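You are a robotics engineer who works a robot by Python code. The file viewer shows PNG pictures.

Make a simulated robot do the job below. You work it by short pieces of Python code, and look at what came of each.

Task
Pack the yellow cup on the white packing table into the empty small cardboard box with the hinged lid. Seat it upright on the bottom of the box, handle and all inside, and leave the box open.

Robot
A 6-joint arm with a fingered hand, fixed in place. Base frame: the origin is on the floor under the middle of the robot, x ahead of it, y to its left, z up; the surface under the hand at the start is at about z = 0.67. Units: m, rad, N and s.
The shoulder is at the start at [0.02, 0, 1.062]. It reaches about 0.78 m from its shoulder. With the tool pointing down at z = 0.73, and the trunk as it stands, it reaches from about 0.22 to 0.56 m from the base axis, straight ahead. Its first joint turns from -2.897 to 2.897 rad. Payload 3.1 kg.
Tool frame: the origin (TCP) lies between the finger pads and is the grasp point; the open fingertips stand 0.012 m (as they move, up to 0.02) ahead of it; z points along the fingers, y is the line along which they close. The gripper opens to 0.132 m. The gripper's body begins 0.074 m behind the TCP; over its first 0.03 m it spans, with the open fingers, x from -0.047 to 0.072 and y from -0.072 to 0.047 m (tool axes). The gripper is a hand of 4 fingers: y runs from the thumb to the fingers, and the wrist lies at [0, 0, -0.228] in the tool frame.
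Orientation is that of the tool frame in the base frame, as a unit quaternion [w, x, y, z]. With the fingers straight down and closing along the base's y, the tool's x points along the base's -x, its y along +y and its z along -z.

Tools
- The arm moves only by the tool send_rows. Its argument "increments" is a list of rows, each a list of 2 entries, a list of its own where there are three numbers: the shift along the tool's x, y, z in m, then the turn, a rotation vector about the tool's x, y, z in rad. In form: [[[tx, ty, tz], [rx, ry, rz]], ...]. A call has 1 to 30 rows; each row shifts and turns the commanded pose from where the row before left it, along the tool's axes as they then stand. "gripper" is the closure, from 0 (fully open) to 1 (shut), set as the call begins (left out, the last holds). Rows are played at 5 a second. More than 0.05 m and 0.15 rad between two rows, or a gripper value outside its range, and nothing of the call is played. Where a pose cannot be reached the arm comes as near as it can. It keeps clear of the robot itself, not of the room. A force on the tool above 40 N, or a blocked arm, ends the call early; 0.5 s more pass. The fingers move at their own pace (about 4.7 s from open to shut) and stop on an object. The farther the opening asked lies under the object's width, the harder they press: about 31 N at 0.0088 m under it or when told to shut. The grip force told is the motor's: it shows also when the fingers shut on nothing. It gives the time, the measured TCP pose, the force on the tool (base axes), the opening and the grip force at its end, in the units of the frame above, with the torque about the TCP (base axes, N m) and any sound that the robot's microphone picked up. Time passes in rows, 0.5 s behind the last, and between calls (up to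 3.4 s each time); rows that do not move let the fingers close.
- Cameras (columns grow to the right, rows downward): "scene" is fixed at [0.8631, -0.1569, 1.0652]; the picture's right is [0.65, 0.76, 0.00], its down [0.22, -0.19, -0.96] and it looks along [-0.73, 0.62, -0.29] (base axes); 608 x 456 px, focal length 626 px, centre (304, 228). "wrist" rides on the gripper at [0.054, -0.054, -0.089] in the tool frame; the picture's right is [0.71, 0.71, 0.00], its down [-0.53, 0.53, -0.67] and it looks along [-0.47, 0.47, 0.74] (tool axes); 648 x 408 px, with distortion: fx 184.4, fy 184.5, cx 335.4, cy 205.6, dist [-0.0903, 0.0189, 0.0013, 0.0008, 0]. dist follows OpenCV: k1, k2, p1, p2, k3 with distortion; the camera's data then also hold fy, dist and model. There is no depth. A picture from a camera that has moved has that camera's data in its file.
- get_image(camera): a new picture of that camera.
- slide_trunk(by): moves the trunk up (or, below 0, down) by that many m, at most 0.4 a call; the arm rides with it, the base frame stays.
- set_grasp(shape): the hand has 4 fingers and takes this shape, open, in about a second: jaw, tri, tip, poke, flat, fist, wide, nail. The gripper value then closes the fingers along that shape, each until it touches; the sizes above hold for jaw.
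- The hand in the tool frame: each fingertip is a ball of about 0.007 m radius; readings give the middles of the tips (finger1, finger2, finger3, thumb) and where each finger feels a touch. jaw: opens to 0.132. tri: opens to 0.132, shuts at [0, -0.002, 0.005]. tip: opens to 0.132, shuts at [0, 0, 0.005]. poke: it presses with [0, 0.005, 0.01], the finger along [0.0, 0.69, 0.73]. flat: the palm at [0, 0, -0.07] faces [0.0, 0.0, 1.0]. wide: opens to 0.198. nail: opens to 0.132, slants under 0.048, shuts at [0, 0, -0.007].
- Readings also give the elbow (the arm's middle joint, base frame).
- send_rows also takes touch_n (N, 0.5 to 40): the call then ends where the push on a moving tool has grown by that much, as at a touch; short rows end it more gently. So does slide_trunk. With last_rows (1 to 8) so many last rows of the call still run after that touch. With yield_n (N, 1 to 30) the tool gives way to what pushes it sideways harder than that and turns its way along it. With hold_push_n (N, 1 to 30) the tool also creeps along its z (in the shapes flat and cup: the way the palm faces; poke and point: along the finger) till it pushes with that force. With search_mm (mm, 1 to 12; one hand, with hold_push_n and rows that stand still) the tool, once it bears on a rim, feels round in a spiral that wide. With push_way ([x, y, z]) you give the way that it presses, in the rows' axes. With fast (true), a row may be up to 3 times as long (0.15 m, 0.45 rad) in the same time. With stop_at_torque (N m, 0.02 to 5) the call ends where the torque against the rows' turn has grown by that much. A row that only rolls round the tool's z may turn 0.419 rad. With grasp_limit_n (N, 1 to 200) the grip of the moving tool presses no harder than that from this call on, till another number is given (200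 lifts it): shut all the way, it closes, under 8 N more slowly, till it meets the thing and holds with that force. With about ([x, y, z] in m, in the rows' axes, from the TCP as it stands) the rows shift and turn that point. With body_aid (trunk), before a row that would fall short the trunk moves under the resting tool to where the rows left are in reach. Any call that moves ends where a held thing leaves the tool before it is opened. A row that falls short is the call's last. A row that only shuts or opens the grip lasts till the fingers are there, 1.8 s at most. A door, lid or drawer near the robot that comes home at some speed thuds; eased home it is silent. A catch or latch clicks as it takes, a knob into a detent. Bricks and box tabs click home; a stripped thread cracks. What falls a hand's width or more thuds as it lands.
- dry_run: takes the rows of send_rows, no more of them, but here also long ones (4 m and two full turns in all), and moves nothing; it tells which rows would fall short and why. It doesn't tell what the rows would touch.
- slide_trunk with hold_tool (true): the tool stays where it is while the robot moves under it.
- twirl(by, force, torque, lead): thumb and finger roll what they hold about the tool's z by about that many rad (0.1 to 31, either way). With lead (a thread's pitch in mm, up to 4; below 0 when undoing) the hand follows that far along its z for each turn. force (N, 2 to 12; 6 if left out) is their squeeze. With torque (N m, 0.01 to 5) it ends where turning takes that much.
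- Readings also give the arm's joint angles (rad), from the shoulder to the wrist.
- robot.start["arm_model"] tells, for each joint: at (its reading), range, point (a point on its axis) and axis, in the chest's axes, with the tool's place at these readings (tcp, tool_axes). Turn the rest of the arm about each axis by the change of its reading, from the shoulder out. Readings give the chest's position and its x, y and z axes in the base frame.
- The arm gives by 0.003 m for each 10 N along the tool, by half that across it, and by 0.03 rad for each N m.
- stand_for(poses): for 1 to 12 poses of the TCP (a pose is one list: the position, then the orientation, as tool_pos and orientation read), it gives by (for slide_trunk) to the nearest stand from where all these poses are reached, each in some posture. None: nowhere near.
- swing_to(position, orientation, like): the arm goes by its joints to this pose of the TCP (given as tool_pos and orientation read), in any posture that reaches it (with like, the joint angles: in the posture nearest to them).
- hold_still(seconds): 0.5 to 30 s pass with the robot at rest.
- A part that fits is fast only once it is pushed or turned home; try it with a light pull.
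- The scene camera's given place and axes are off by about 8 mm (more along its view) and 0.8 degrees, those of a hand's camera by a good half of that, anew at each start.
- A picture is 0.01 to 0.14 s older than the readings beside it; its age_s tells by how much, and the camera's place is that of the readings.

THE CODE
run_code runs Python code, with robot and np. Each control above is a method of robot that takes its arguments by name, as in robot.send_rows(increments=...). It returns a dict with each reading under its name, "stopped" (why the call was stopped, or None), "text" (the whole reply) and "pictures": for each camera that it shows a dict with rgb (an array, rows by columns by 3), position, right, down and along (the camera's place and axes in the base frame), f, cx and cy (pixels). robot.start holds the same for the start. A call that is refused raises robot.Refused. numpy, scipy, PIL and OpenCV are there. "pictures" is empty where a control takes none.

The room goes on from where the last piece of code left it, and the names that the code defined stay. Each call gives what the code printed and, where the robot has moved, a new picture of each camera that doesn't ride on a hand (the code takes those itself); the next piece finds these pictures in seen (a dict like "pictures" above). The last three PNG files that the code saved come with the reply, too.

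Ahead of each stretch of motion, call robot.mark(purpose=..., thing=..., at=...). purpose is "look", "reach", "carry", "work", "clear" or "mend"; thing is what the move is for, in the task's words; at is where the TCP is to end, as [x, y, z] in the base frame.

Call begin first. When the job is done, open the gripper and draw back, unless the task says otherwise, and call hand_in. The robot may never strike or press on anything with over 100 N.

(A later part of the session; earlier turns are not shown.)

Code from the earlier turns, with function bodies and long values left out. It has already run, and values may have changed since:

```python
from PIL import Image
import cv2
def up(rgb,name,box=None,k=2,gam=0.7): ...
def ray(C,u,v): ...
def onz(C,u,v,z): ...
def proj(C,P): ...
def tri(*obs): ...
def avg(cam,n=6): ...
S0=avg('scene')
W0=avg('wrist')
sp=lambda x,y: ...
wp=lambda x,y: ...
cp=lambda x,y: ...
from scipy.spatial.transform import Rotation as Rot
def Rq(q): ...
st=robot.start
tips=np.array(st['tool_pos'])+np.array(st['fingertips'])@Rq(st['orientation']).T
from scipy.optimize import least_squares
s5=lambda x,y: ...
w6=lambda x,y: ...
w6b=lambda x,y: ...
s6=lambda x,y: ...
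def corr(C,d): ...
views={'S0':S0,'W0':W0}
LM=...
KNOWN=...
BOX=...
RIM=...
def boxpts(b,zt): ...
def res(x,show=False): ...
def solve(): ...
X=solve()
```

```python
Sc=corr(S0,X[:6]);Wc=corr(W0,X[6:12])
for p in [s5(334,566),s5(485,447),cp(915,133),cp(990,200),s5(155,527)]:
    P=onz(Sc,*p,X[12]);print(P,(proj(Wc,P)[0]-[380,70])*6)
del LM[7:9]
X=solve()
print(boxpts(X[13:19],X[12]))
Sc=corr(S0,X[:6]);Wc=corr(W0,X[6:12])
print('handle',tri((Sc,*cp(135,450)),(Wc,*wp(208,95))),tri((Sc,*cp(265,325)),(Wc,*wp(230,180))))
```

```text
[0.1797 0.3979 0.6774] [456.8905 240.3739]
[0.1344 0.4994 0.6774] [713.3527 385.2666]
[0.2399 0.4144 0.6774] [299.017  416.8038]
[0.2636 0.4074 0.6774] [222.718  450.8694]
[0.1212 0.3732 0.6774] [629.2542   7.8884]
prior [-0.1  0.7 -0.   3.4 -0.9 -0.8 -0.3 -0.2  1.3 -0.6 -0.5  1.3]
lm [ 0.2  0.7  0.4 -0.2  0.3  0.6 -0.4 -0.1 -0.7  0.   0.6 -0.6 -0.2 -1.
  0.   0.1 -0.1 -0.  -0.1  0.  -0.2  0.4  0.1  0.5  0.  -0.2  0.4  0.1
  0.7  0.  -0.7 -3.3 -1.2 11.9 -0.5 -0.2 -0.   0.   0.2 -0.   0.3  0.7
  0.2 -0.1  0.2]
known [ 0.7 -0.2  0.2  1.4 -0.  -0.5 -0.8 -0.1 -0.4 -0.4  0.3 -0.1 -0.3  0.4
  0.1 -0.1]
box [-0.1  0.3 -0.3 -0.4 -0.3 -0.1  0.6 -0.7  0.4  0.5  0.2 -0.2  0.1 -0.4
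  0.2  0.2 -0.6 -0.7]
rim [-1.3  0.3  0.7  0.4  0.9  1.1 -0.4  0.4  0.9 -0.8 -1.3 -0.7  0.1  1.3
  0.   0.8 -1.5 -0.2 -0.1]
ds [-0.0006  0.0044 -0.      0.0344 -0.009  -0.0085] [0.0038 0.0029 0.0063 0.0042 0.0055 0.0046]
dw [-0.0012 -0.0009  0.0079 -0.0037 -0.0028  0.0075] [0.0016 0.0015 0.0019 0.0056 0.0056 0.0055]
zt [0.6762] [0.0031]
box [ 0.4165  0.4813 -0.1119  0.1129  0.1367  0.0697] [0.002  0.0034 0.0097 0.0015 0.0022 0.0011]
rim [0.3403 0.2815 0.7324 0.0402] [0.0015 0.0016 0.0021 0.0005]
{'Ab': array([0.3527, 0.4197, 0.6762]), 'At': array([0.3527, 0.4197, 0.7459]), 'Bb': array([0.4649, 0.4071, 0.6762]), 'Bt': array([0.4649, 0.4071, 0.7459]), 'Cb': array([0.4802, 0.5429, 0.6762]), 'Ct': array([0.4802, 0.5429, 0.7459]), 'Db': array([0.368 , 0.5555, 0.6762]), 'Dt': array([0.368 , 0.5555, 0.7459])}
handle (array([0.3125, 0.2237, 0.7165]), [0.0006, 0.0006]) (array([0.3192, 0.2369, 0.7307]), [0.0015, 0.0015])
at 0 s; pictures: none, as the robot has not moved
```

```python
del LM[6]
X=solve(); Sc=corr(S0,X[:6]);Wc=corr(W0,X[6:12]); zt=X[12]; cup=X[19:22].copy()
def onplane(C,u,v,p0,n):
    o,d=ray(C,u,v);return o+d*((p0-o)@n)/(d@n)
# cup profile from silhouette
sil=[(1008,300),(995,420),(975,520),(950,590),(915,655),(870,705),(830,745),(335,380),(365,500),(400,615),(445,680),(510,740),(670,797),(580,785),(760,783)]
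for h in [0.002,.006,.01,.015,.02,.025,.03,.035,.04,.045,.05,.055]:
    print(h,round(min(np.linalg.norm((onz(Sc,*cp(*p),zt+h)-cup)[:2]) for p in sil),4),end=' | ')
print()
b=X[13:19];Rb=Rot.from_euler('z',b[2]).as_matrix();cb=np.array([b[0],b[1],zt])
for n,a,w_ in [('flapAD near',(127,215),(645,850)),('flapAD far',(575,100),(812,1092)),('flapBC near',(600,410),(322,1050)),('flapBC far',(1020,285),(495,1205)),('lidD',(643,123),(838,1105))]:
    p,e=tri((Sc,*sp(*a)),(Wc,*wp(*w_)));print(n,Rb.T@(p-cb),e)
t0=np.array(st['tool_pos'])
for n,p in [('base',(775,490)),('pip',(860,705)),('dip',(897,872)),('tip',(911,975))]: print(n,onplane(Sc,*s6(*p),t0,np.array([0,1,0]))-t0)
R0=np.diag([-1.,1,-1])
def ori(yaw,lean,az):
    a=np.radians(az); ax=np.array([np.sin(a),-np.cos(a),0])
    return Rot.from_rotvec(ax*np.radians(lean)).as_matrix()@Rot.from_euler('z',yaw,degrees=True).as_matrix()@R0
def qR(R):
    q=Rot.from_matrix(R).as_quat();return [float(q[3]),*map(float,q[:3])]
for v in (0.011,0.006,-0.011):
  c=cb+Rb@[0,v,0.038]
  for lean in (14,16,18,19,20,21,22,23,24,26):
    R=ori(38.6,lean,50.5);p=c-R[:,2]*0.012
    r=robot.stand_for(poses=[[*map(float,p),*qR(R)],[*map(float,p+[0,0,.09]),*qR(R)]])
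    print(v,lean,r['text'][:100].replace('\n',' '))
```

```text
prior [-0.2 -0.1 -0.2  2.6 -0.9 -0.1 -0.4 -0.2  1.5  0.2 -0.5  0.5]
lm [ 0.1  0.6  0.3 -0.1  0.2  0.4 -0.3 -0.1 -0.4  0.   0.5 -0.6 -0.2 -0.9
  0.   0.  -0.1 -0.  -0.1  0.  -0.1  0.2  0.1  0.3  0.  -0.2  0.4  0.1
  0.7  0.  -0.8 -0.3 -0.   0.5 -0.1 -0.2  0.4  0.1  0.3  0.1]
known [ 0.6 -0.3 -0.1  0.7 -0.1 -0.6 -0.5  0.6 -0.2  0.2  0.1  0.3 -0.   0.5
  0.  -0.2]
box [ 0.3  0.  -0.1 -0.1 -0.2 -0.4  0.6 -0.8  0.1  1.1 -0.1 -0.6  0.5 -0.3
 -0.2 -0.1 -1.2 -1. ]
rim [-0.5  0.3  0.4  0.1  0.5  0.9 -0.4 -0.1  0.5 -0.5 -1.1 -0.7  0.2  1.
  0.3  1.1 -1.3 -0.4 -0.1]
ds [-0.0011 -0.0006 -0.0025  0.0263 -0.0087 -0.0005] [0.0034 0.0027 0.0061 0.0039 0.0049 0.0043]
dw [-0.0014 -0.0009  0.009   0.0014 -0.0029  0.0027] [0.0016 0.0015 0.0018 0.0049 0.0056 0.0045]
zt [0.6725] [0.003]
box [ 0.4168  0.4804 -0.1203  0.1139  0.136   0.0702] [0.002  0.0034 0.0095 0.0015 0.0021 0.0012]
rim [0.3401 0.2803 0.731  0.04  ] [0.0014 0.0015 0.0021 0.0004]
0.002 0.0213 | 0.006 0.0253 | 0.01 0.0282 | 0.015 0.032 | 0.02 0.0339 | 0.025 0.0368 | 0.03 0.036 | 0.035 0.0375 | 0.04 0.0398 | 0.045 0.0393 | 0.05 0.0404 | 0.055 0.0412 | 
flapAD near [-0.0555 -0.0646  0.0829] [0.0028, 0.0028]
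flapAD far [-0.0535  0.0546  0.0843] [0.0003, 0.0003]
flapBC near [ 0.056  -0.0569  0.0849] [0.0014, 0.0014]
flapBC far [0.0583 0.0478 0.0838] [0.0016, 0.0016]
lidD [-0.056   0.0787  0.0746] [0.0014, 0.0014]
base [0.036  0.     0.0737]
pip [ 0.0586 -0.      0.0394]
dip [0.0683 0.     0.0122]
tip [ 0.072 -0.    -0.005]
0.011 14 by: None
0.011 16 by: None
0.011 18 by: None
0.011 19 by: None
0.011 20 by: None
0.011 21 by: None
0.011 22 by: None
0.011 23 by: None
0.011 24 by: None
0.011 26 by: None
0.006 14 by: None
0.006 16 by: None
0.006 18 by: None
0.006 19 by: None
0.006 20 by: None
0.006 21 by: None
0.006 22 by: None
0.006 23 by: None
0.006 24 by: None
0.006 26 by: None
-0.011 14 by: None
-0.011 16 by: None
-0.011 18 by: None
-0.011 19 by: None
-0.011 20 by: None
-0.011 21 by: None
-0.011 22 by: None
-0.011 23 by: None
-0.011 24 by: -0.1
-0.011 26 by: -0.1
at 0 s; pictures: scene
```

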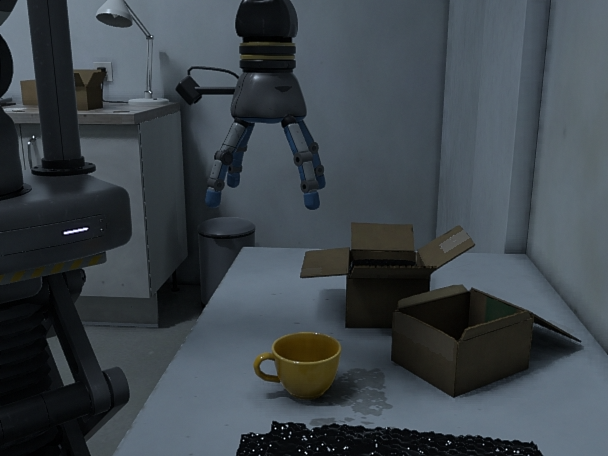

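```python
def rows_from(p,R,poses):
    rows=[]
    for p2,R2 in poses:
        rows.append([[float(x) for x in R.T@(p2-p)],[float(x) for x in Rot.from_matrix(R.T@R2).as_rotvec()]]);p,R=p2,R2
    return rows
p0=np.array(st['tool_pos']);Rs=Rq(st['orientation'])
for v in (0.008,-0.011):
  c=cb+Rb@[0,v,0.038]
  for lean in (15,16,17,18,19,20,21,22,23,24):
    R=ori(38.6,lean,50.5);p=c-R[:,2]*0.012+[0,0,.11]
    wr=p-R[:,2]*.228
    r=robot.dry_run(increments=rows_from(p0,Rs,[(p,R)]))
    print(v,lean,round(np.linalg.norm(wr-[.0205,.0005,1.0635]),4),r['text'][:400].replace('\n',' '))
print(r.keys())
```

```text
0.008 15 0.5672 would fall short: row 1 (row 1: the arm is stretched; short by 0.024 m and 0.052 rad; no clear posture reaches the last pose from here; it does with the tool turned by [0.506, -0.07, 0.07] rad about the base axes; with body_aid the robot looks for a place from which the rows are in reach) fingertips at the last pose, as now bent (base frame): [[0.361, 0.443, 0.811], [0.371, 0.542, 0.833], [0.471, 
0.008 16 0.5632 would fall short: row 1 (row 1: the arm is stretched; short by 0.019 m and 0.052 rad; no clear posture reaches the last pose from here; it does with the tool turned by [0.157, -0.209, -0.017] rad about the base axes; with body_aid the robot looks for a place from which the rows are in reach) fingertips at the last pose, as now bent (base frame): [[0.362, 0.443, 0.809], [0.371, 0.542, 0.833], [0.47
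0.008 17 0.5592 would fall short: row 1 (row 1: the arm is stretched; short by 0.013 m and 0.035 rad; no clear posture reaches the last pose from here; it does with the tool turned by [0.157, -0.209, -0.017] rad about the base axes; with body_aid the robot looks for a place from which the rows are in reach) fingertips at the last pose, as now bent (base frame): [[0.362, 0.443, 0.808], [0.371, 0.542, 0.833], [0.47
0.008 18 0.5552 would fall short: row 1 (row 1: the arm is stretched; short by 0.007 m and 0.017 rad; no clear posture reaches the last pose from here; it does with the tool turned by [0.157, -0.209, -0.017] rad about the base axes; with body_aid the robot looks for a place from which the rows are in reach) fingertips at the last pose, as now bent (base frame): [[0.362, 0.444, 0.807], [0.37, 0.542, 0.833], [0.47,
0.008 19 0.5513 every row is in reach fingertips at the last pose, as now bent (base frame): [[0.362, 0.444, 0.806], [0.37, 0.542, 0.834], [0.47, 0.528, 0.852], [0.462, 0.429, 0.824]]
0.008 20 0.5474 every row is in reach fingertips at the last pose, as now bent (base frame): [[0.362, 0.444, 0.805], [0.37, 0.541, 0.834], [0.469, 0.527, 0.853], [0.462, 0.429, 0.824]]
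0.008 21 0.5435 every row is in reach fingertips at the last pose, as now bent (base frame): [[0.362, 0.444, 0.803], [0.37, 0.541, 0.834], [0.469, 0.527, 0.854], [0.462, 0.429, 0.824]]
0.008 22 0.5397 every row is in reach fingertips at the last pose, as now bent (base frame): [[0.363, 0.445, 0.802], [0.37, 0.541, 0.834], [0.468, 0.527, 0.855], [0.462, 0.429, 0.823]]
0.008 23 0.5359 every row is in reach fingertips at the last pose, as now bent (base frame): [[0.363, 0.445, 0.801], [0.37, 0.541, 0.834], [0.468, 0.526, 0.856], [0.462, 0.429, 0.823]]
0.008 24 0.5321 every row is in reach fingertips at the last pose, as now bent (base frame): [[0.363, 0.445, 0.8], [0.37, 0.541, 0.835], [0.468, 0.526, 0.857], [0.462, 0.429, 0.823]]
-0.011 15 0.5512 every row is in reach fingertips at the last pose, as now bent (base frame): [[0.359, 0.424, 0.811], [0.369, 0.523, 0.833], [0.468, 0.51, 0.847], [0.46, 0.411, 0.825]]
-0.011 16 0.5472 every row is in reach fingertips at the last pose, as now bent (base frame): [[0.359, 0.424, 0.809], [0.368, 0.523, 0.833], [0.468, 0.51, 0.849], [0.46, 0.411, 0.825]]
-0.011 17 0.5432 every row is in reach fingertips at the last pose, as now bent (base frame): [[0.359, 0.425, 0.808], [0.368, 0.523, 0.833], [0.468, 0.51, 0.85], [0.46, 0.411, 0.825]]
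-0.011 18 0.5392 every row is in reach fingertips at the last pose, as now bent (base frame): [[0.36, 0.425, 0.807], [0.368, 0.523, 0.833], [0.468, 0.509, 0.851], [0.46, 0.411, 0.824]]
-0.011 19 0.5353 every row is in reach fingertips at the last pose, as now bent (base frame): [[0.36, 0.425, 0.806], [0.368, 0.523, 0.834], [0.467, 0.509, 0.852], [0.46, 0.411, 0.824]]
-0.011 20 0.5314 every row is in reach fingertips at the last pose, as now bent (base frame): [[0.36, 0.425, 0.805], [0.368, 0.522, 0.834], [0.467, 0.509, 0.853], [0.46, 0.411, 0.824]]
-0.011 21 0.5275 every row is in reach fingertips at the last pose, as now bent (base frame): [[0.36, 0.425, 0.803], [0.368, 0.522, 0.834], [0.467, 0.508, 0.854], [0.46, 0.411, 0.824]]
-0.011 22 0.5237 every row is in reach fingertips at the last pose, as now bent (base frame): [[0.36, 0.426, 0.802], [0.368, 0.522, 0.834], [0.466, 0.508, 0.855], [0.46, 0.41, 0.823]]
-0.011 23 0.5199 every row is in reach fingertips at the last pose, as now bent (base frame): [[0.361, 0.426, 0.801], [0.368, 0.522, 0.834], [0.466, 0.507, 0.856], [0.46, 0.411, 0.823]]
-0.011 24 0.5161 every row is in reach fingertips at the last pose, as now bent (base frame): [[0.361, 0.426, 0.8], [0.367, 0.522, 0.835], [0.465, 0.507, 0.857], [0.46, 0.41, 0.823]]
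dict_keys(['stopped', 'text', 'every row is in reach', 'fingertips at the last pose, as now bent (base frame)', 'pictures'])
at 0 s; pictures: scene
```

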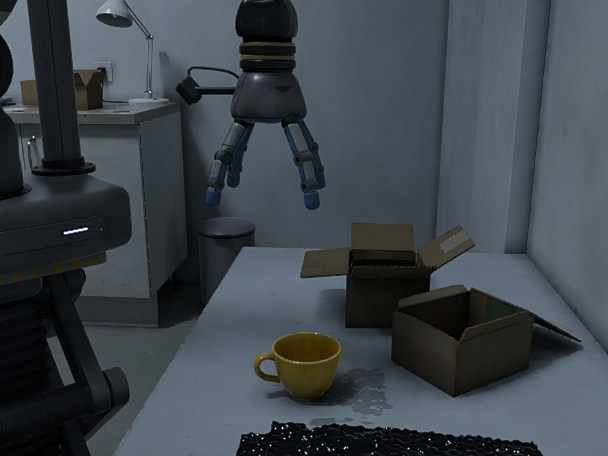

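```python
from scipy.optimize import brentq,differential_evolution
PH=np.array([0,.002,.006,.01,.015,.02,.03,.035,.045,.05,.055,.058,.060]);PR=np.array([.019,.021,.025,.028,.0315,.0335,.036,.0375,.0393,.0404,.0412,.0418,.0405])
hh=np.linspace(0,.06,61);rr_=np.interp(hh,PH,PR)
def dcup(P):
    P=np.atleast_2d(P);r=np.hypot(P[:,0],P[:,1]);d=np.hypot(r[:,None]-rr_,P[:,2:3]-hh).min(1)
    return np.where((r<np.interp(P[:,2],PH,PR))&(P[:,2]<.06),-d,d)
F0=np.array([[.036,-.0737],[.0586,-.0394],[.0683,-.0122],[.073,.005]])
def finger(rt,bend=.6):
    d=F0-F0[0];L=np.linalg.norm(d[3]);e=d[3]/L;n=np.array([e[1],-e[0]]);s=(rt-.036)/L;e2=np.array([s,np.sqrt(1-s*s)]);n2=np.array([e2[1],-e2[0]])
    return F0[0]+np.outer(d@e,e2)+bend*np.outer(d@n,n2)
DIRS=np.array([[1,0,0],[0,1,0],[-1,0,0],[0,-1,0.]])
def f3(i,rt,p,R):
    f=finger(rt);return p+(np.outer(f[:,0],DIRS[i])+np.outer(f[:,1],[0,0,1]))@R.T
def grasp(R,hfar=.052):
    def e(x):
        T=np.array([f3(i,x[3+i%2],x[:3],R)[3] for i in range(4)]);return np.r_[dcup(T)-.007,T[:,2].max()-hfar]
    return least_squares(e,[0,0,.048,.048,.045],x_scale=.01).x
out=[]
for lean in (21,22):
 for yaw in (35,40,45,50,55):
  R=ori(yaw,lean,50.5);g=grasp(R)
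  pts=np.concatenate([f3(i,max(g[3:])+.005,g[:3],R)[1:] for i in range(4)])@Rb
  for hd in (-10,0,10,20):
    ha=np.radians(-90+hd);hp=.060*np.array([np.cos(ha),np.sin(ha)])
    lo=np.minimum.reduce([pts[:,:2].min(0)-.0105,hp-.005,[-.042,-.042]]);hi=np.maximum.reduce([pts[:,:2].max(0)+.0105,hp+.005,[.042,.042]])
    if hd in(0,20): print(lean,yaw,hd,'room',([.108,.130]-(hi-lo))/2,'centre',-(hi+lo)/2,g)
print('handle',tri((Sc,*cp(135,450)),(Wc,*wp(208,95)))[0]-cup)
print('table edge',onz(Sc,113,456,zt),onz(Sc,243,247,zt))
```

```text
21 35 0 room [0.0039 0.0068] centre [0.0007 0.0068] [-0.0004 -0.0006  0.0475  0.0471  0.0446]
21 35 20 room [0.0039 0.0086] centre [0.0007 0.005 ] [-0.0004 -0.0006  0.0475  0.0471  0.0446]
21 40 0 room [0.0025 0.0082] centre [0.0006 0.0082] [-0.0004 -0.0006  0.0471  0.0471  0.0445]
21 40 20 room [0.0025 0.01  ] centre [0.0006 0.0064] [-0.0004 -0.0006  0.0471  0.0471  0.0445]
21 45 0 room [-0.0001  0.0067] centre [0.0005 0.0067] [-0.0004 -0.0006  0.0469  0.0472  0.0444]
21 45 20 room [-0.0001  0.0085] centre [0.0005 0.0049] [-0.0004 -0.0006  0.0469  0.0472  0.0444]
21 50 0 room [-0.0025  0.0054] centre [0.0004 0.0054] [-0.0005 -0.0006  0.0468  0.0472  0.0444]
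21 50 20 room [-0.0025  0.0072] centre [0.0004 0.0036] [-0.0005 -0.0006  0.0468  0.0472  0.0444]
21 55 0 room [-0.0046  0.0042] centre [0.0004 0.0042] [-0.0005 -0.0005  0.0469  0.0472  0.0444]
21 55 20 room [-0.0046  0.006 ] centre [0.0004 0.0024] [-0.0005 -0.0005  0.0469  0.0472  0.0444]
22 35 0 room [0.0038 0.0067] centre [0.0008 0.0067] [-0.0004 -0.0006  0.0466  0.0472  0.0444]
22 35 20 room [0.0038 0.0085] centre [0.0008 0.0049] [-0.0004 -0.0006  0.0466  0.0472  0.0444]
22 40 0 room [0.0023 0.0082] centre [0.0007 0.0082] [-0.0004 -0.0006  0.0462  0.0472  0.0443]
22 40 20 room [0.0023 0.01  ] centre [0.0007 0.0063] [-0.0004 -0.0006  0.0462  0.0472  0.0443]
22 45 0 room [-0.0004  0.0067] centre [0.0006 0.0067] [-0.0004 -0.0005  0.046   0.0472  0.0442]
22 45 20 room [-0.0004  0.0086] centre [0.0006 0.0049] [-0.0004 -0.0005  0.046   0.0472  0.0442]
22 50 0 room [-0.0027  0.0054] centre [0.0005 0.0054] [-0.0004 -0.0005  0.046   0.0472  0.0442]
22 50 20 room [-0.0027  0.0072] centre [0.0005 0.0036] [-0.0004 -0.0005  0.046   0.0472  0.0442]
22 55 0 room [-0.0048  0.0042] centre [0.0004 0.0042] [-0.0004 -0.0005  0.046   0.0472  0.0442]
22 55 20 room [-0.0048  0.0061] centre [0.0004 0.0024] [-0.0004 -0.0005  0.046   0.0472  0.0442]
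handle [-0.0277 -0.0582 -0.0152]
table edge [0.3118 0.046  0.6725] [-0.2039  0.5602  0.6725]
at 0 s; pictures: none, as the robot has not moved
```

```python
from scipy.spatial.transform import Slerp
def pose(r): return np.array(r['tool_pos']),Rq(r['orientation'])
def brief(r): print(r['text'])
def line(p,R,p2,R2,n,ease=True):
    sl=Slerp([0,1],Rot.from_matrix([R,R2]));t=np.arange(1,n+1)/n
    if ease: t=.5*t+.5*(3*t*t-2*t**3)
    return [(p+(p2-p)*s,sl(min(s,1)).as_matrix()) for s in t]
Rg=ori(12,22,26.5);g=grasp(Rg);pg=np.array([cup[0],cup[1],zt])+g[:3]
pre=pg-Rg[:,2]*.065
robot.mark(purpose='reach',thing='yellow cup',at=[float(x) for x in pg])
r1=robot.slide_trunk(by=-0.09);brief(r1)
W1=robot.get_image(camera='wrist')['pictures']['wrist'];S1=robot.get_image(camera='scene')['pictures']['scene']
p,R=pose(r1)
r2=robot.send_rows(increments=rows_from(p,R,line(p,R,pre,Rg,7)),gripper=0.15);brief(r2)
W2=avg('wrist',3);S2=avg('scene',3)
up(W1['rgb'],'w1.png',k=2);up(W2['rgb'],'w2.png',k=2);up(S2['rgb'],'s.png',box=(130,170,390,410),k=5)
print(pre,qR(Rg))
```

```text
time_s: 1.7
tool_pos: [0.3206, 0.2433, 0.8386]
orientation: [0.0, -0.001, 1.0, 0.0]
ft_force: [0.0, 0.3, -0.4]
moment: [0.04, -0.02, 0.0]
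finger_gap: 0.1318
finger_force: 0.0
shape: jaw
fingertips: [[0.0717, 0.0011, 0.0049], [-0.0009, 0.0726, 0.0057], [-0.0716, 0.0002, 0.0043], [0.0006, -0.0731, 0.0052]]
joint angles: [-0.681, 0.452, 0.0, 1.766, 0.0, 0.922, -0.89]
elbow: [0.1368, 0.0981, 1.2058]
trunk travel left (down, up): [-0.097, 0.289]
chest position: [0.0006, 0.0015, 0.9715]
chest axes: [[1.0, 0.0, -0.0008], [0.0, 1.0, -0.0013], [0.0008, 0.0013, 1.0]]
time_s: 4.2
tool_pos: [0.3174, 0.2695, 0.7806]
orientation: [0.179, -0.101, 0.976, 0.069]
ft_force: [0.0, -0.1, 0.7]
moment: [-0.01, 0.01, -0.02]
finger_gap: 0.112
finger_force: 0.0
shape: jaw
fingertips: [[0.0628, 0.0002, 0.0045], [0.0005, 0.0629, 0.0046], [-0.0624, 0.0002, 0.0052], [0.0005, -0.063, 0.0057]]
joint angles: [-0.806, 0.445, 0.0, 2.15, -0.613, 0.218, -0.394]
elbow: [0.1214, 0.1086, 1.2065]
joints allow a turn about the tool's z of: [3.316, -2.618]
trunk travel left (down, up): [-0.097, 0.289]
chest position: [0.0005, 0.0016, 0.9716]
chest axes: [[1.0, 0.0, -0.0007], [0.0, 1.0, -0.0014], [0.0007, 0.0014, 1.0]]
[0.3177 0.2691 0.7793] [0.1787254794276356, -0.10260798098753927, 0.9762497270273905, 0.0668227185915696]
at 4 s; pictures: scene, w1.png, w2.png, s.png
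```

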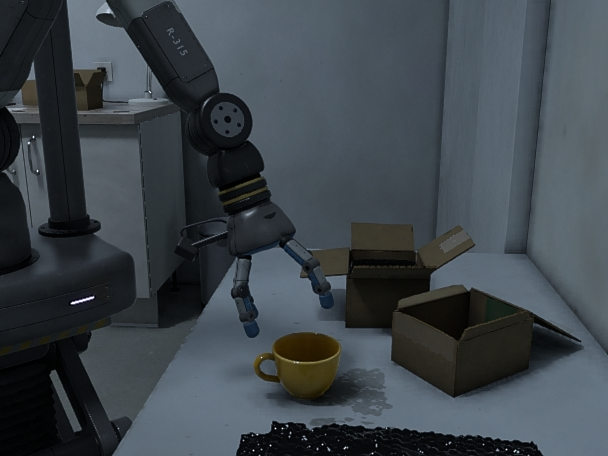

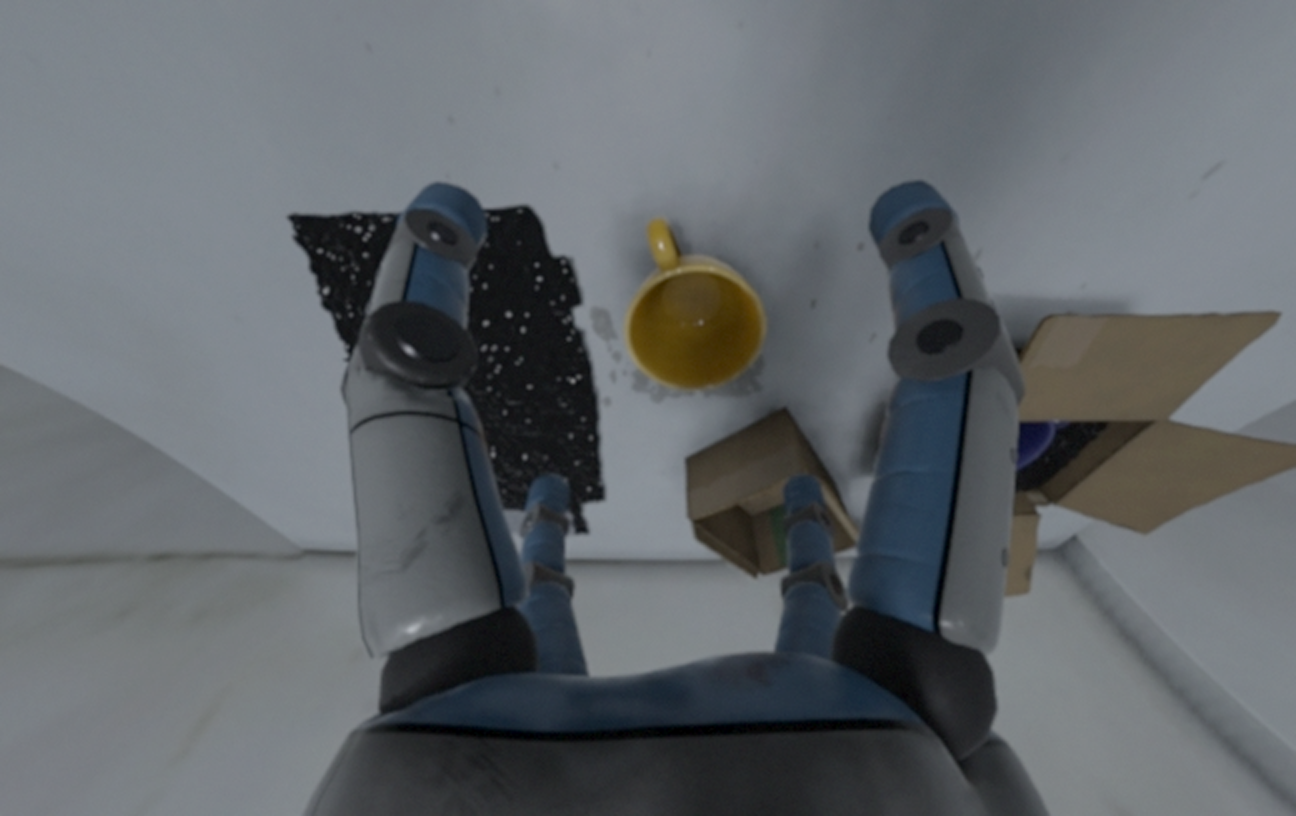

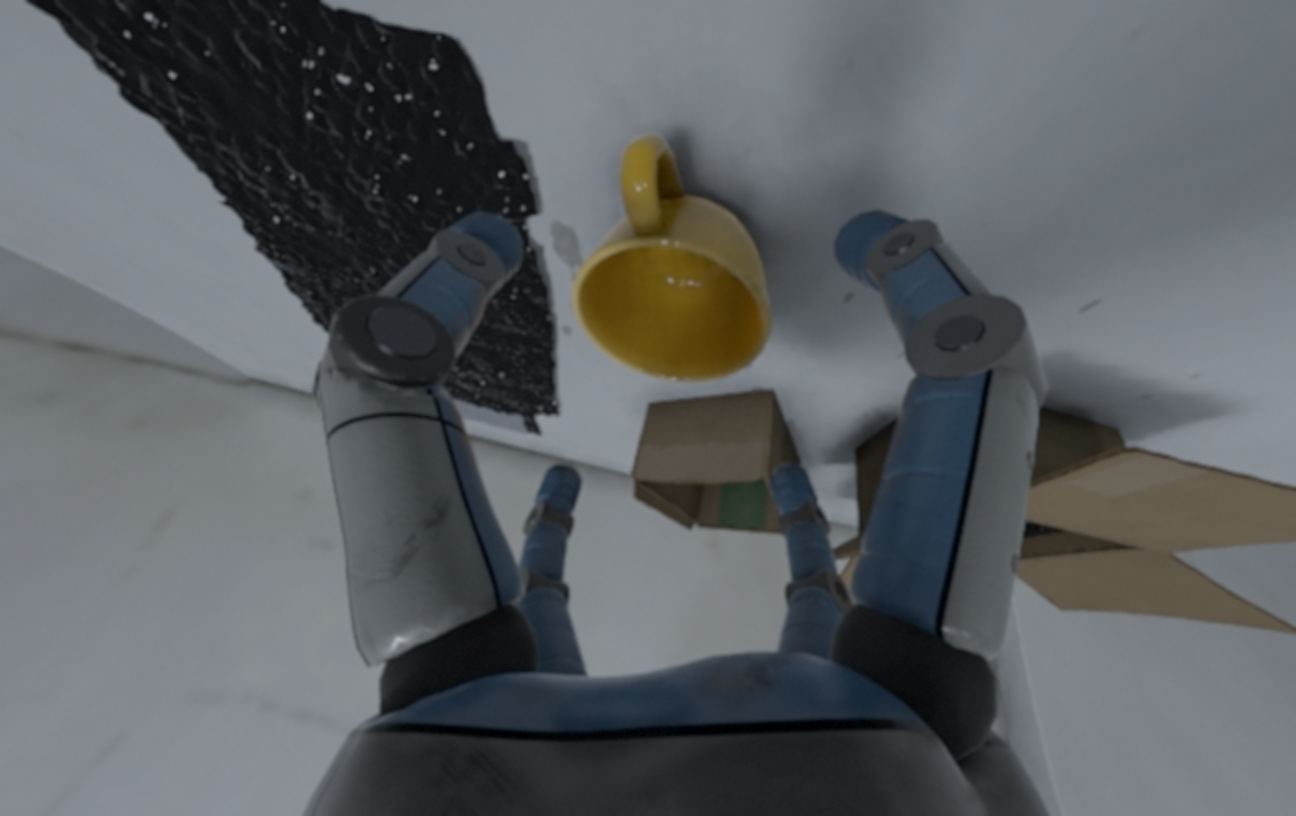

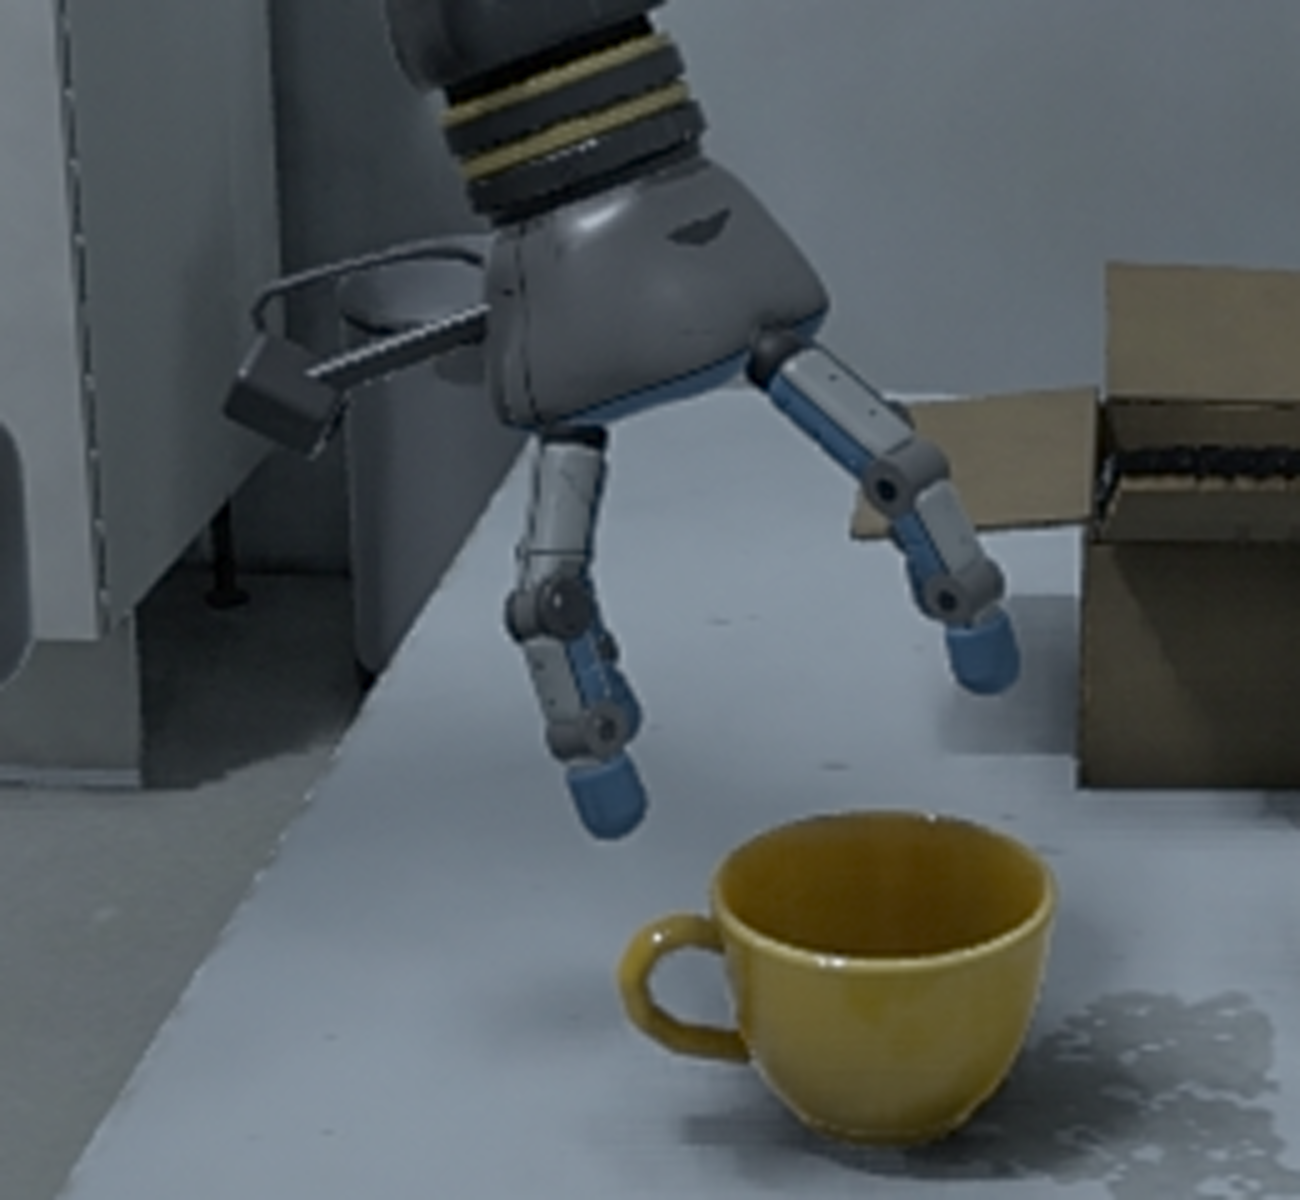

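```python
def overlay(C,d,name,box,k,pts=[],lines=[],gam=.7):
    D=corr(C,d);a=np.asarray(C['rgb'])[box[1]:box[3],box[0]:box[2]]
    a=cv2.resize((255*(a/255.)**gam).astype(np.uint8),None,fx=k,fy=k,interpolation=cv2.INTER_CUBIC)
    for P in pts:
        for q in (proj(D,P)-box[:2])*k: cv2.circle(a,(int(q[0]),int(q[1])),2,(255,0,0),-1)
    for P in lines:
        q=((proj(D,P)-box[:2])*k).astype(np.int32);cv2.polylines(a,[q],False,(0,255,0),1)
    Image.fromarray(a).save(name)
def tipsW(r):
    p,R=pose(r);return p+np.array(r['fingertips'])@R.T
th=np.linspace(0,2*np.pi,25);rimP=cup+X[22]*np.c_[np.cos(th),np.sin(th),0*th]
BP=np.array(list(boxpts(X[13:19],zt).values()))
overlay(W1,X[6:12],'w1.png',(290,100,450,300),7,[rimP,BP])
overlay(W2,X[6:12],'w2.png',(260,60,440,280),6,[rimP,BP])
overlay(S2,X[:6],'s.png',(220,260,360,410),8,[rimP,tipsW(r2)])
```

```text
at 4 s; pictures: w1.png, w2.png, s.png
```

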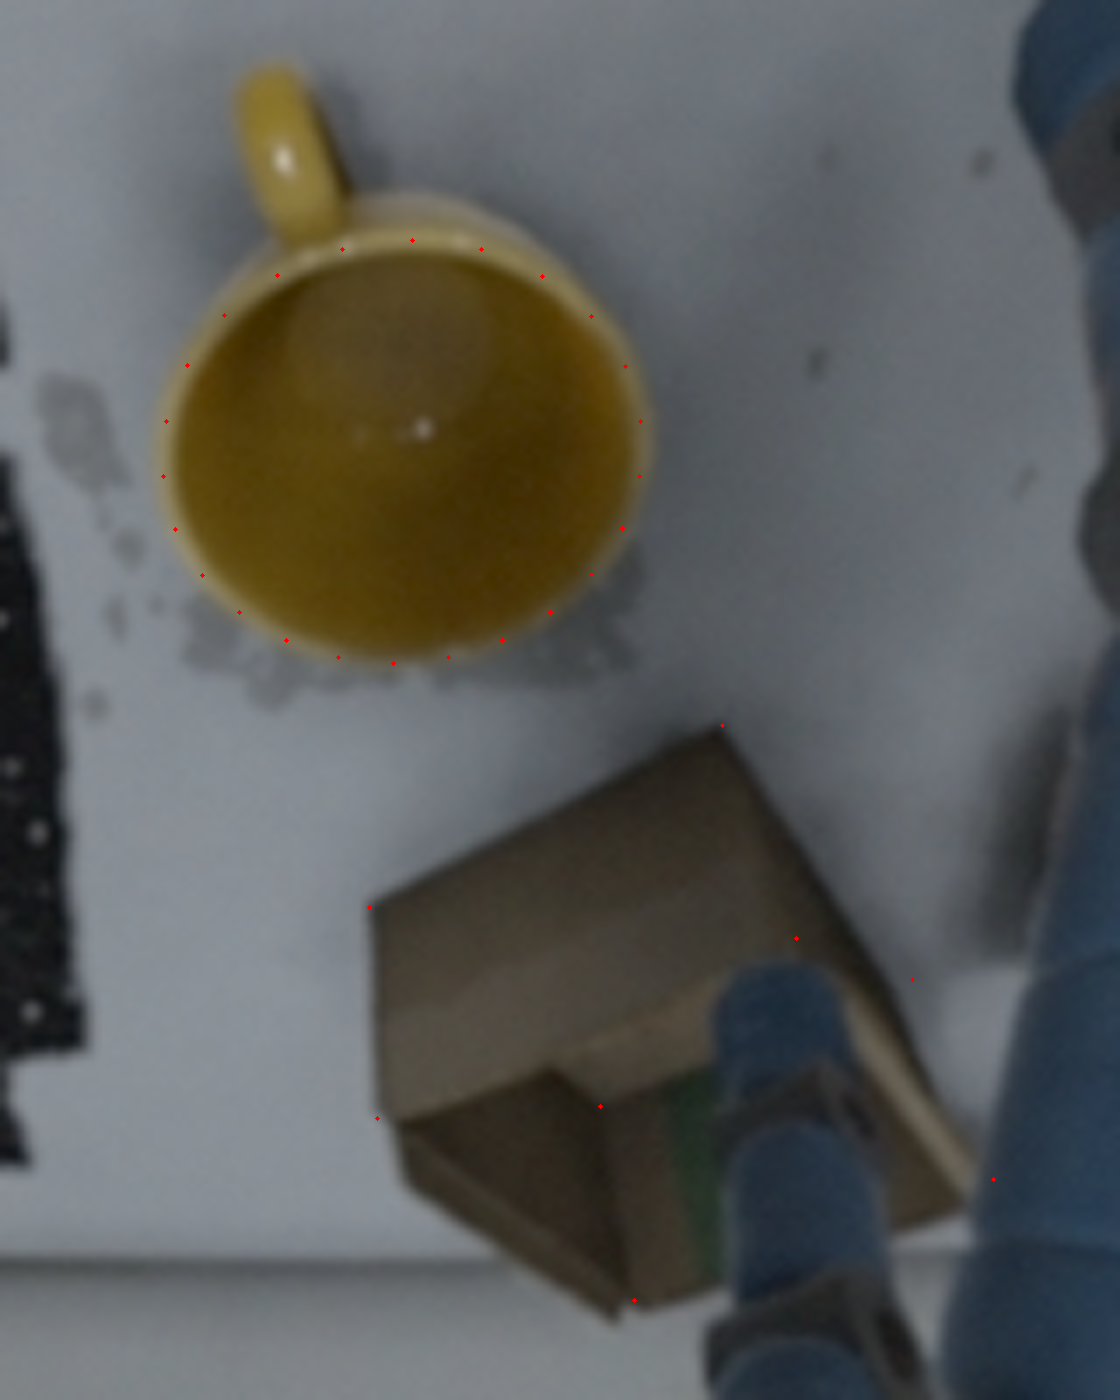

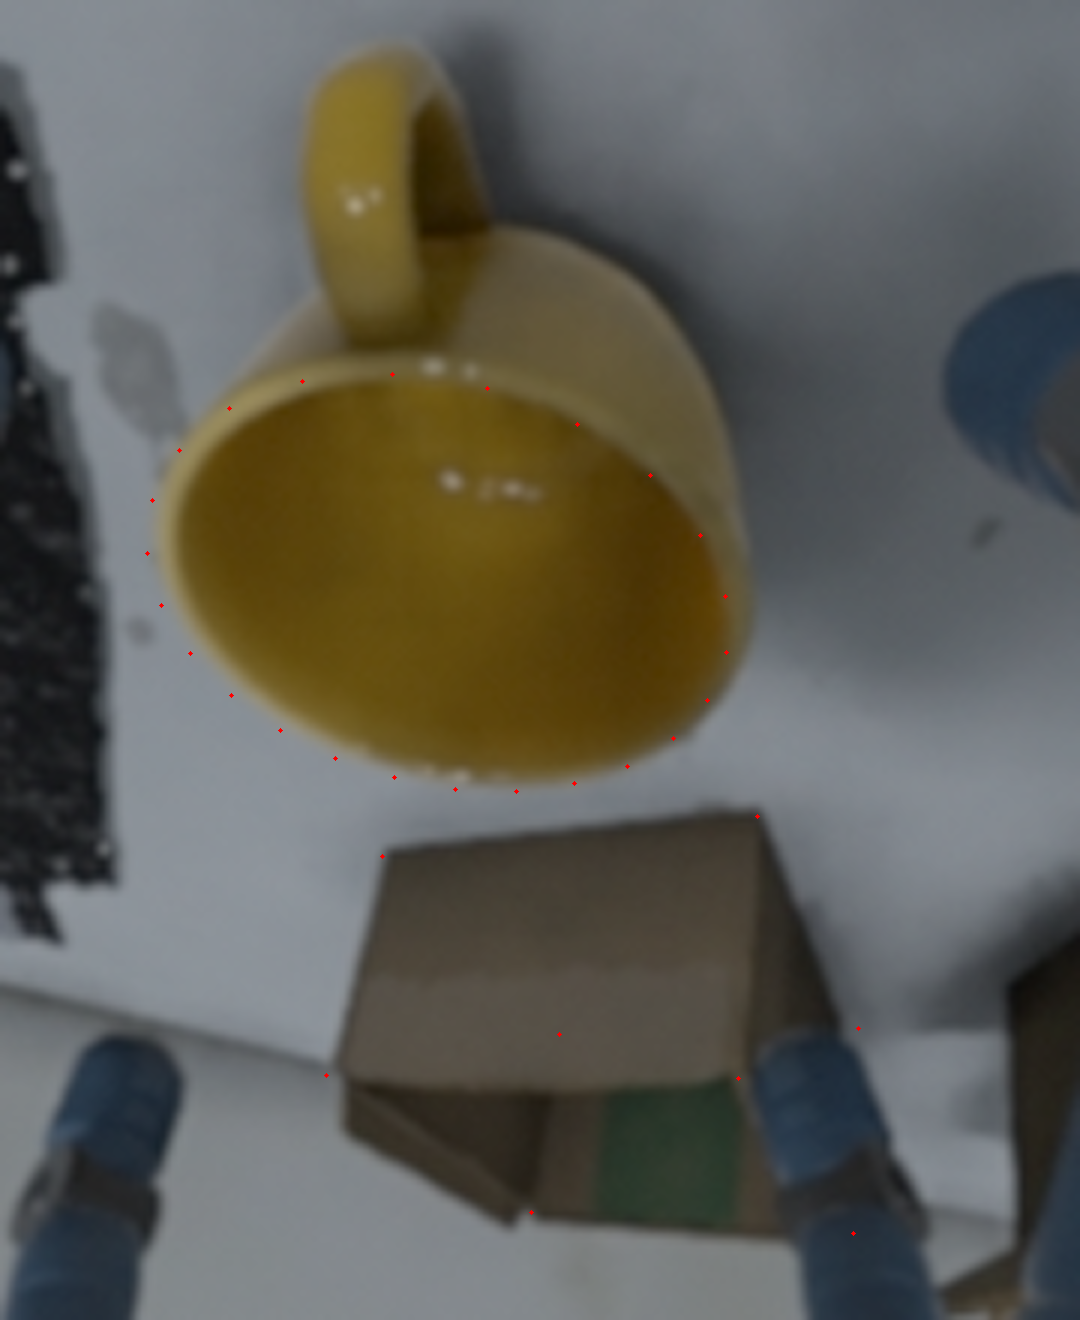

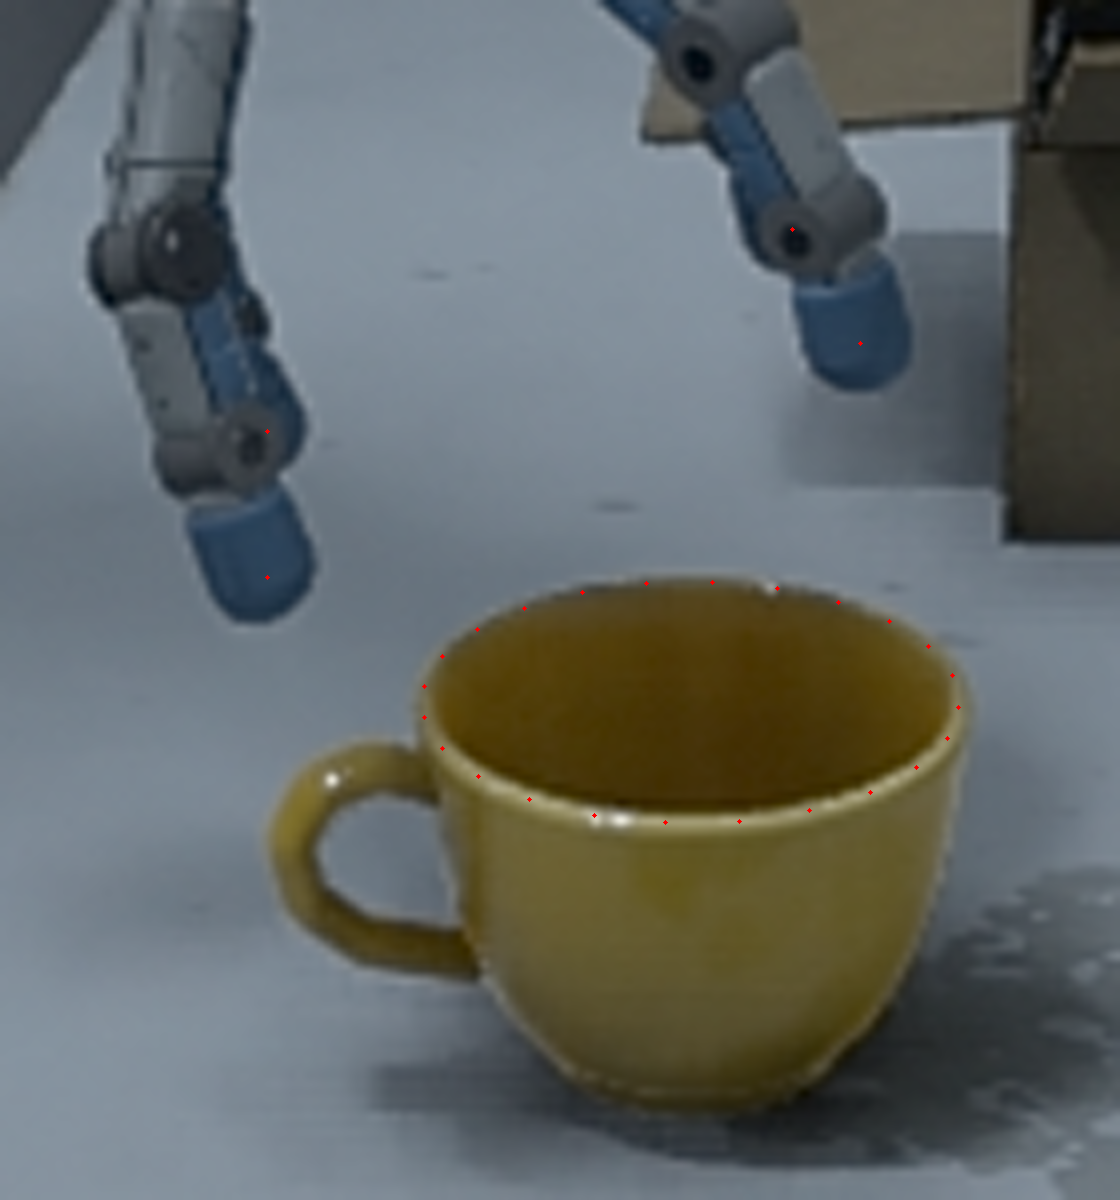

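```python
views.update(W1=W1,W2=W2)
a1=lambda x,y:(290+x/7,100+y/7);a2=lambda x,y:(260+x/6,60+y/6);s8=lambda x,y:(220+x/8,260+y/8)
T2=tipsW(r2)
KNOWN+=[('S0',T2[3],s8(258,568),1.),('S0',T2[2],s8(856,338),1.),('W2',T2[2],a2(127,1088),3.),('W2',T2[1],a2(808,1085),3.)]
BOX+=[('W1','Ab',a1(722,724)),('W1','Bb',a1(368,905)),('W1','Bt',a1(383,1120)),('W2','Ab',a2(760,809)),('W2','Bb',a2(387,852)),('W2','Bt',a2(335,1070)),('W2','At',a2(745,1075))]
RIM+=[('W1',a1(*p)) for p in [(167,450),(641,440),(410,240),(395,660),(310,258),(465,243),(240,608),(555,607)]]+[('W2',a2(*p)) for p in [(168,525),(433,366),(470,372),(460,776),(735,620),(245,690),(640,758),(250,395),(620,440)]]
LM+=[(1,{'W0':wp(767,187),'W1':a1(982,161)}),(1,{'W0':wp(645,352),'W1':a1(817,362),'W2':a2(986,532)}),(1,{'W0':wp(62,657),'W1':a1(95,706),'W2':a2(140,630)})]
LM[6][1].update(W1=(1214/2,170/2),W2=(1091/2,305/2))
LM[1][1].update(W1=(1281/2,312/2));LM[2][1].update(W1=(1168/2,420/2),W2=(1172/2,553/2));LM[4][1].update(W1=(1146/2,533/2),W2=(1060/2,609/2))
X=solve(); Sc=corr(S0,X[:6]);Wc=corr(W0,X[6:12]); zt=X[12]; cup=X[19:22].copy()
b=X[13:19];Rb=Rot.from_euler('z',b[2]).as_matrix();cb=np.array([b[0],b[1],zt])
W1c=corr(W1,X[6:12]);W2c=corr(W2,X[6:12])
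for C,p in [(Wc,wp(210,110)),(W1c,a1(268,90)),(W2c,a2(365,110))]:
    h=onz(C,*p,zt+.048)-cup;print('handle',h,np.degrees(np.arctan2(h[1],h[0]))%360)
# finger joints from wrist views (disc faces ~8.5 mm off the finger plane)
for C,r,pp in [(W1c,r1,[(939,336),(913,232)]),(W2c,r2,[(961,331),(899,244)])]:
    p,R=pose(r)
    for q,off in zip(pp,(.009,.008)): print(R.T@(onplane(C,q[0]/2,q[1]/2,p-R[:,1]*off,R[:,1])-p))
p,R=pose(r2)
for q,w_ in [((180,248),(402,330)),((252,443),(470,253))]:
    P,e=tri((Sc,*s8(*q)),(W2c,w_[0]/2,w_[1]/2));print('thumb',R.T@(P-p),e)
for q in [(728,45),(822,225)]: print('f3',R.T@(onplane(Sc,*s8(*q),p,R[:,1])-p))
for n,o in [('BC near',[(Sc,*sp(600,410)),(Wc,*wp(322,1050)),(W1c,*a1(405,1185)),(W2c,*a2(345,1132))]),('BC far',[(Sc,*sp(1020,285)),(Wc,*wp(503,1215)),(W1c,*a1(618,1322)),(W2c,*a2(513,1228))])]:
    P,e=tri(*o);print(n,Rb.T@(P-cb),e)
```

```text
prior [-0.9  0.2 -1.2  2.8 -0.1 -0.5 -0.7  0.1  1.3  0.1  0.2  1.3]
lm [ -0.1   0.5   0.3   0.3   0.1  -0.1  -0.5   0.8  -0.5  -0.4   0.2   0.
   0.1  -1.2   0.9  -1.    0.3  -1.1  -3.5   0.    0.    0.1  -0.2  -0.
  -0.2   0.    0.1  -0.1  -0.1   0.5  -0.6  -0.4   0.9   0.4   0.   -0.3
   0.4   0.1   0.7   0.   18.3  17.3 -61.3  29.7 -99.1  42.5 192.2   0.
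   0.2  -1.3  -0.3  -0.    0.8  -0.2  -0.3  -0.2   0.2   0.2  -0.    0.
   0.1   0.4  -0.4  -0.4   0.1  -0.    0.1   0.2   0.7  -0.7  -0.9   0.4
  -0.1]
known [ 0.5 -0.2 -1.2  1.2 -0.6 -0.4  0.2  0.3 -0.  -0.7  0.6 -0.3 -0.1  0.2
  0.4 -0.4  0.3 -0.5 -1.  -0.3 -0.4  0.3 -0.2  0.4]
box [-0.   0.1 -0.3  0.  -0.4 -0.   0.7 -1.3  0.5  0.6  0.2 -0.6  0.6 -0.3
  0.1  0.  -0.6 -0.6  0.5 -0.3  1.  -0.1  0.  -0.8 -0.2  0.2 -0.2  0.
 -0.6  0.4 -0.5 -0.7]
rim [-0.5  0.2  0.5  0.1  0.6  1.1 -0.7  0.2  0.8 -0.6 -1.5 -0.6  0.2  1.
  0.3  1.1 -1.2 -0.2 -0.2  0.  -0.8 -0.6  0.4  0.3 -0.2  0.4  0.2 -2.9
  0.6  0.5 -0.9  0.1 -0.1  1.7  0.7 -1.3]
ds [-0.0055  0.001  -0.0116  0.0279 -0.0009 -0.0052] [0.003  0.0022 0.0033 0.003  0.004  0.0032]
dw [-0.0027  0.0005  0.0078  0.0008  0.0011  0.0076] [0.0012 0.0008 0.0012 0.0025 0.0033 0.0037]
zt [0.6696] [0.0012]
box [ 0.419   0.4866 -0.122   0.1154  0.139   0.0718] [0.0011 0.002  0.0079 0.0009 0.0016 0.0008]
rim [0.3412 0.2823 0.7287 0.0406] [0.0008 0.001  0.0009 0.0003]
handle [-0.0272 -0.0575 -0.0111] 244.68329050420863
handle [-0.0263 -0.0576 -0.0111] 245.44629913720374
handle [-0.0282 -0.0563 -0.0111] 243.3983180846073
[ 0.0565 -0.009  -0.0426]
[ 0.0663 -0.008  -0.0165]
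[ 0.0607 -0.009  -0.0418]
[ 0.0653 -0.008  -0.0149]
thumb [ 0.0034 -0.0582 -0.0382] [0.0038, 0.0038]
thumb [ 0.0028 -0.0598 -0.009 ] [0.0041, 0.0041]
f3 [-0.0602 -0.     -0.0398]
f3 [-0.0652 -0.     -0.0115]
BC near [ 0.0574 -0.0594  0.0864] [0.0017, 0.0015, 0.0013, 0.0012]
BC far [0.0579 0.0516 0.0852] [0.0008, 0.0015, 0.0005, 0.002]
at 4 s; pictures: none, as the robot has not moved
```

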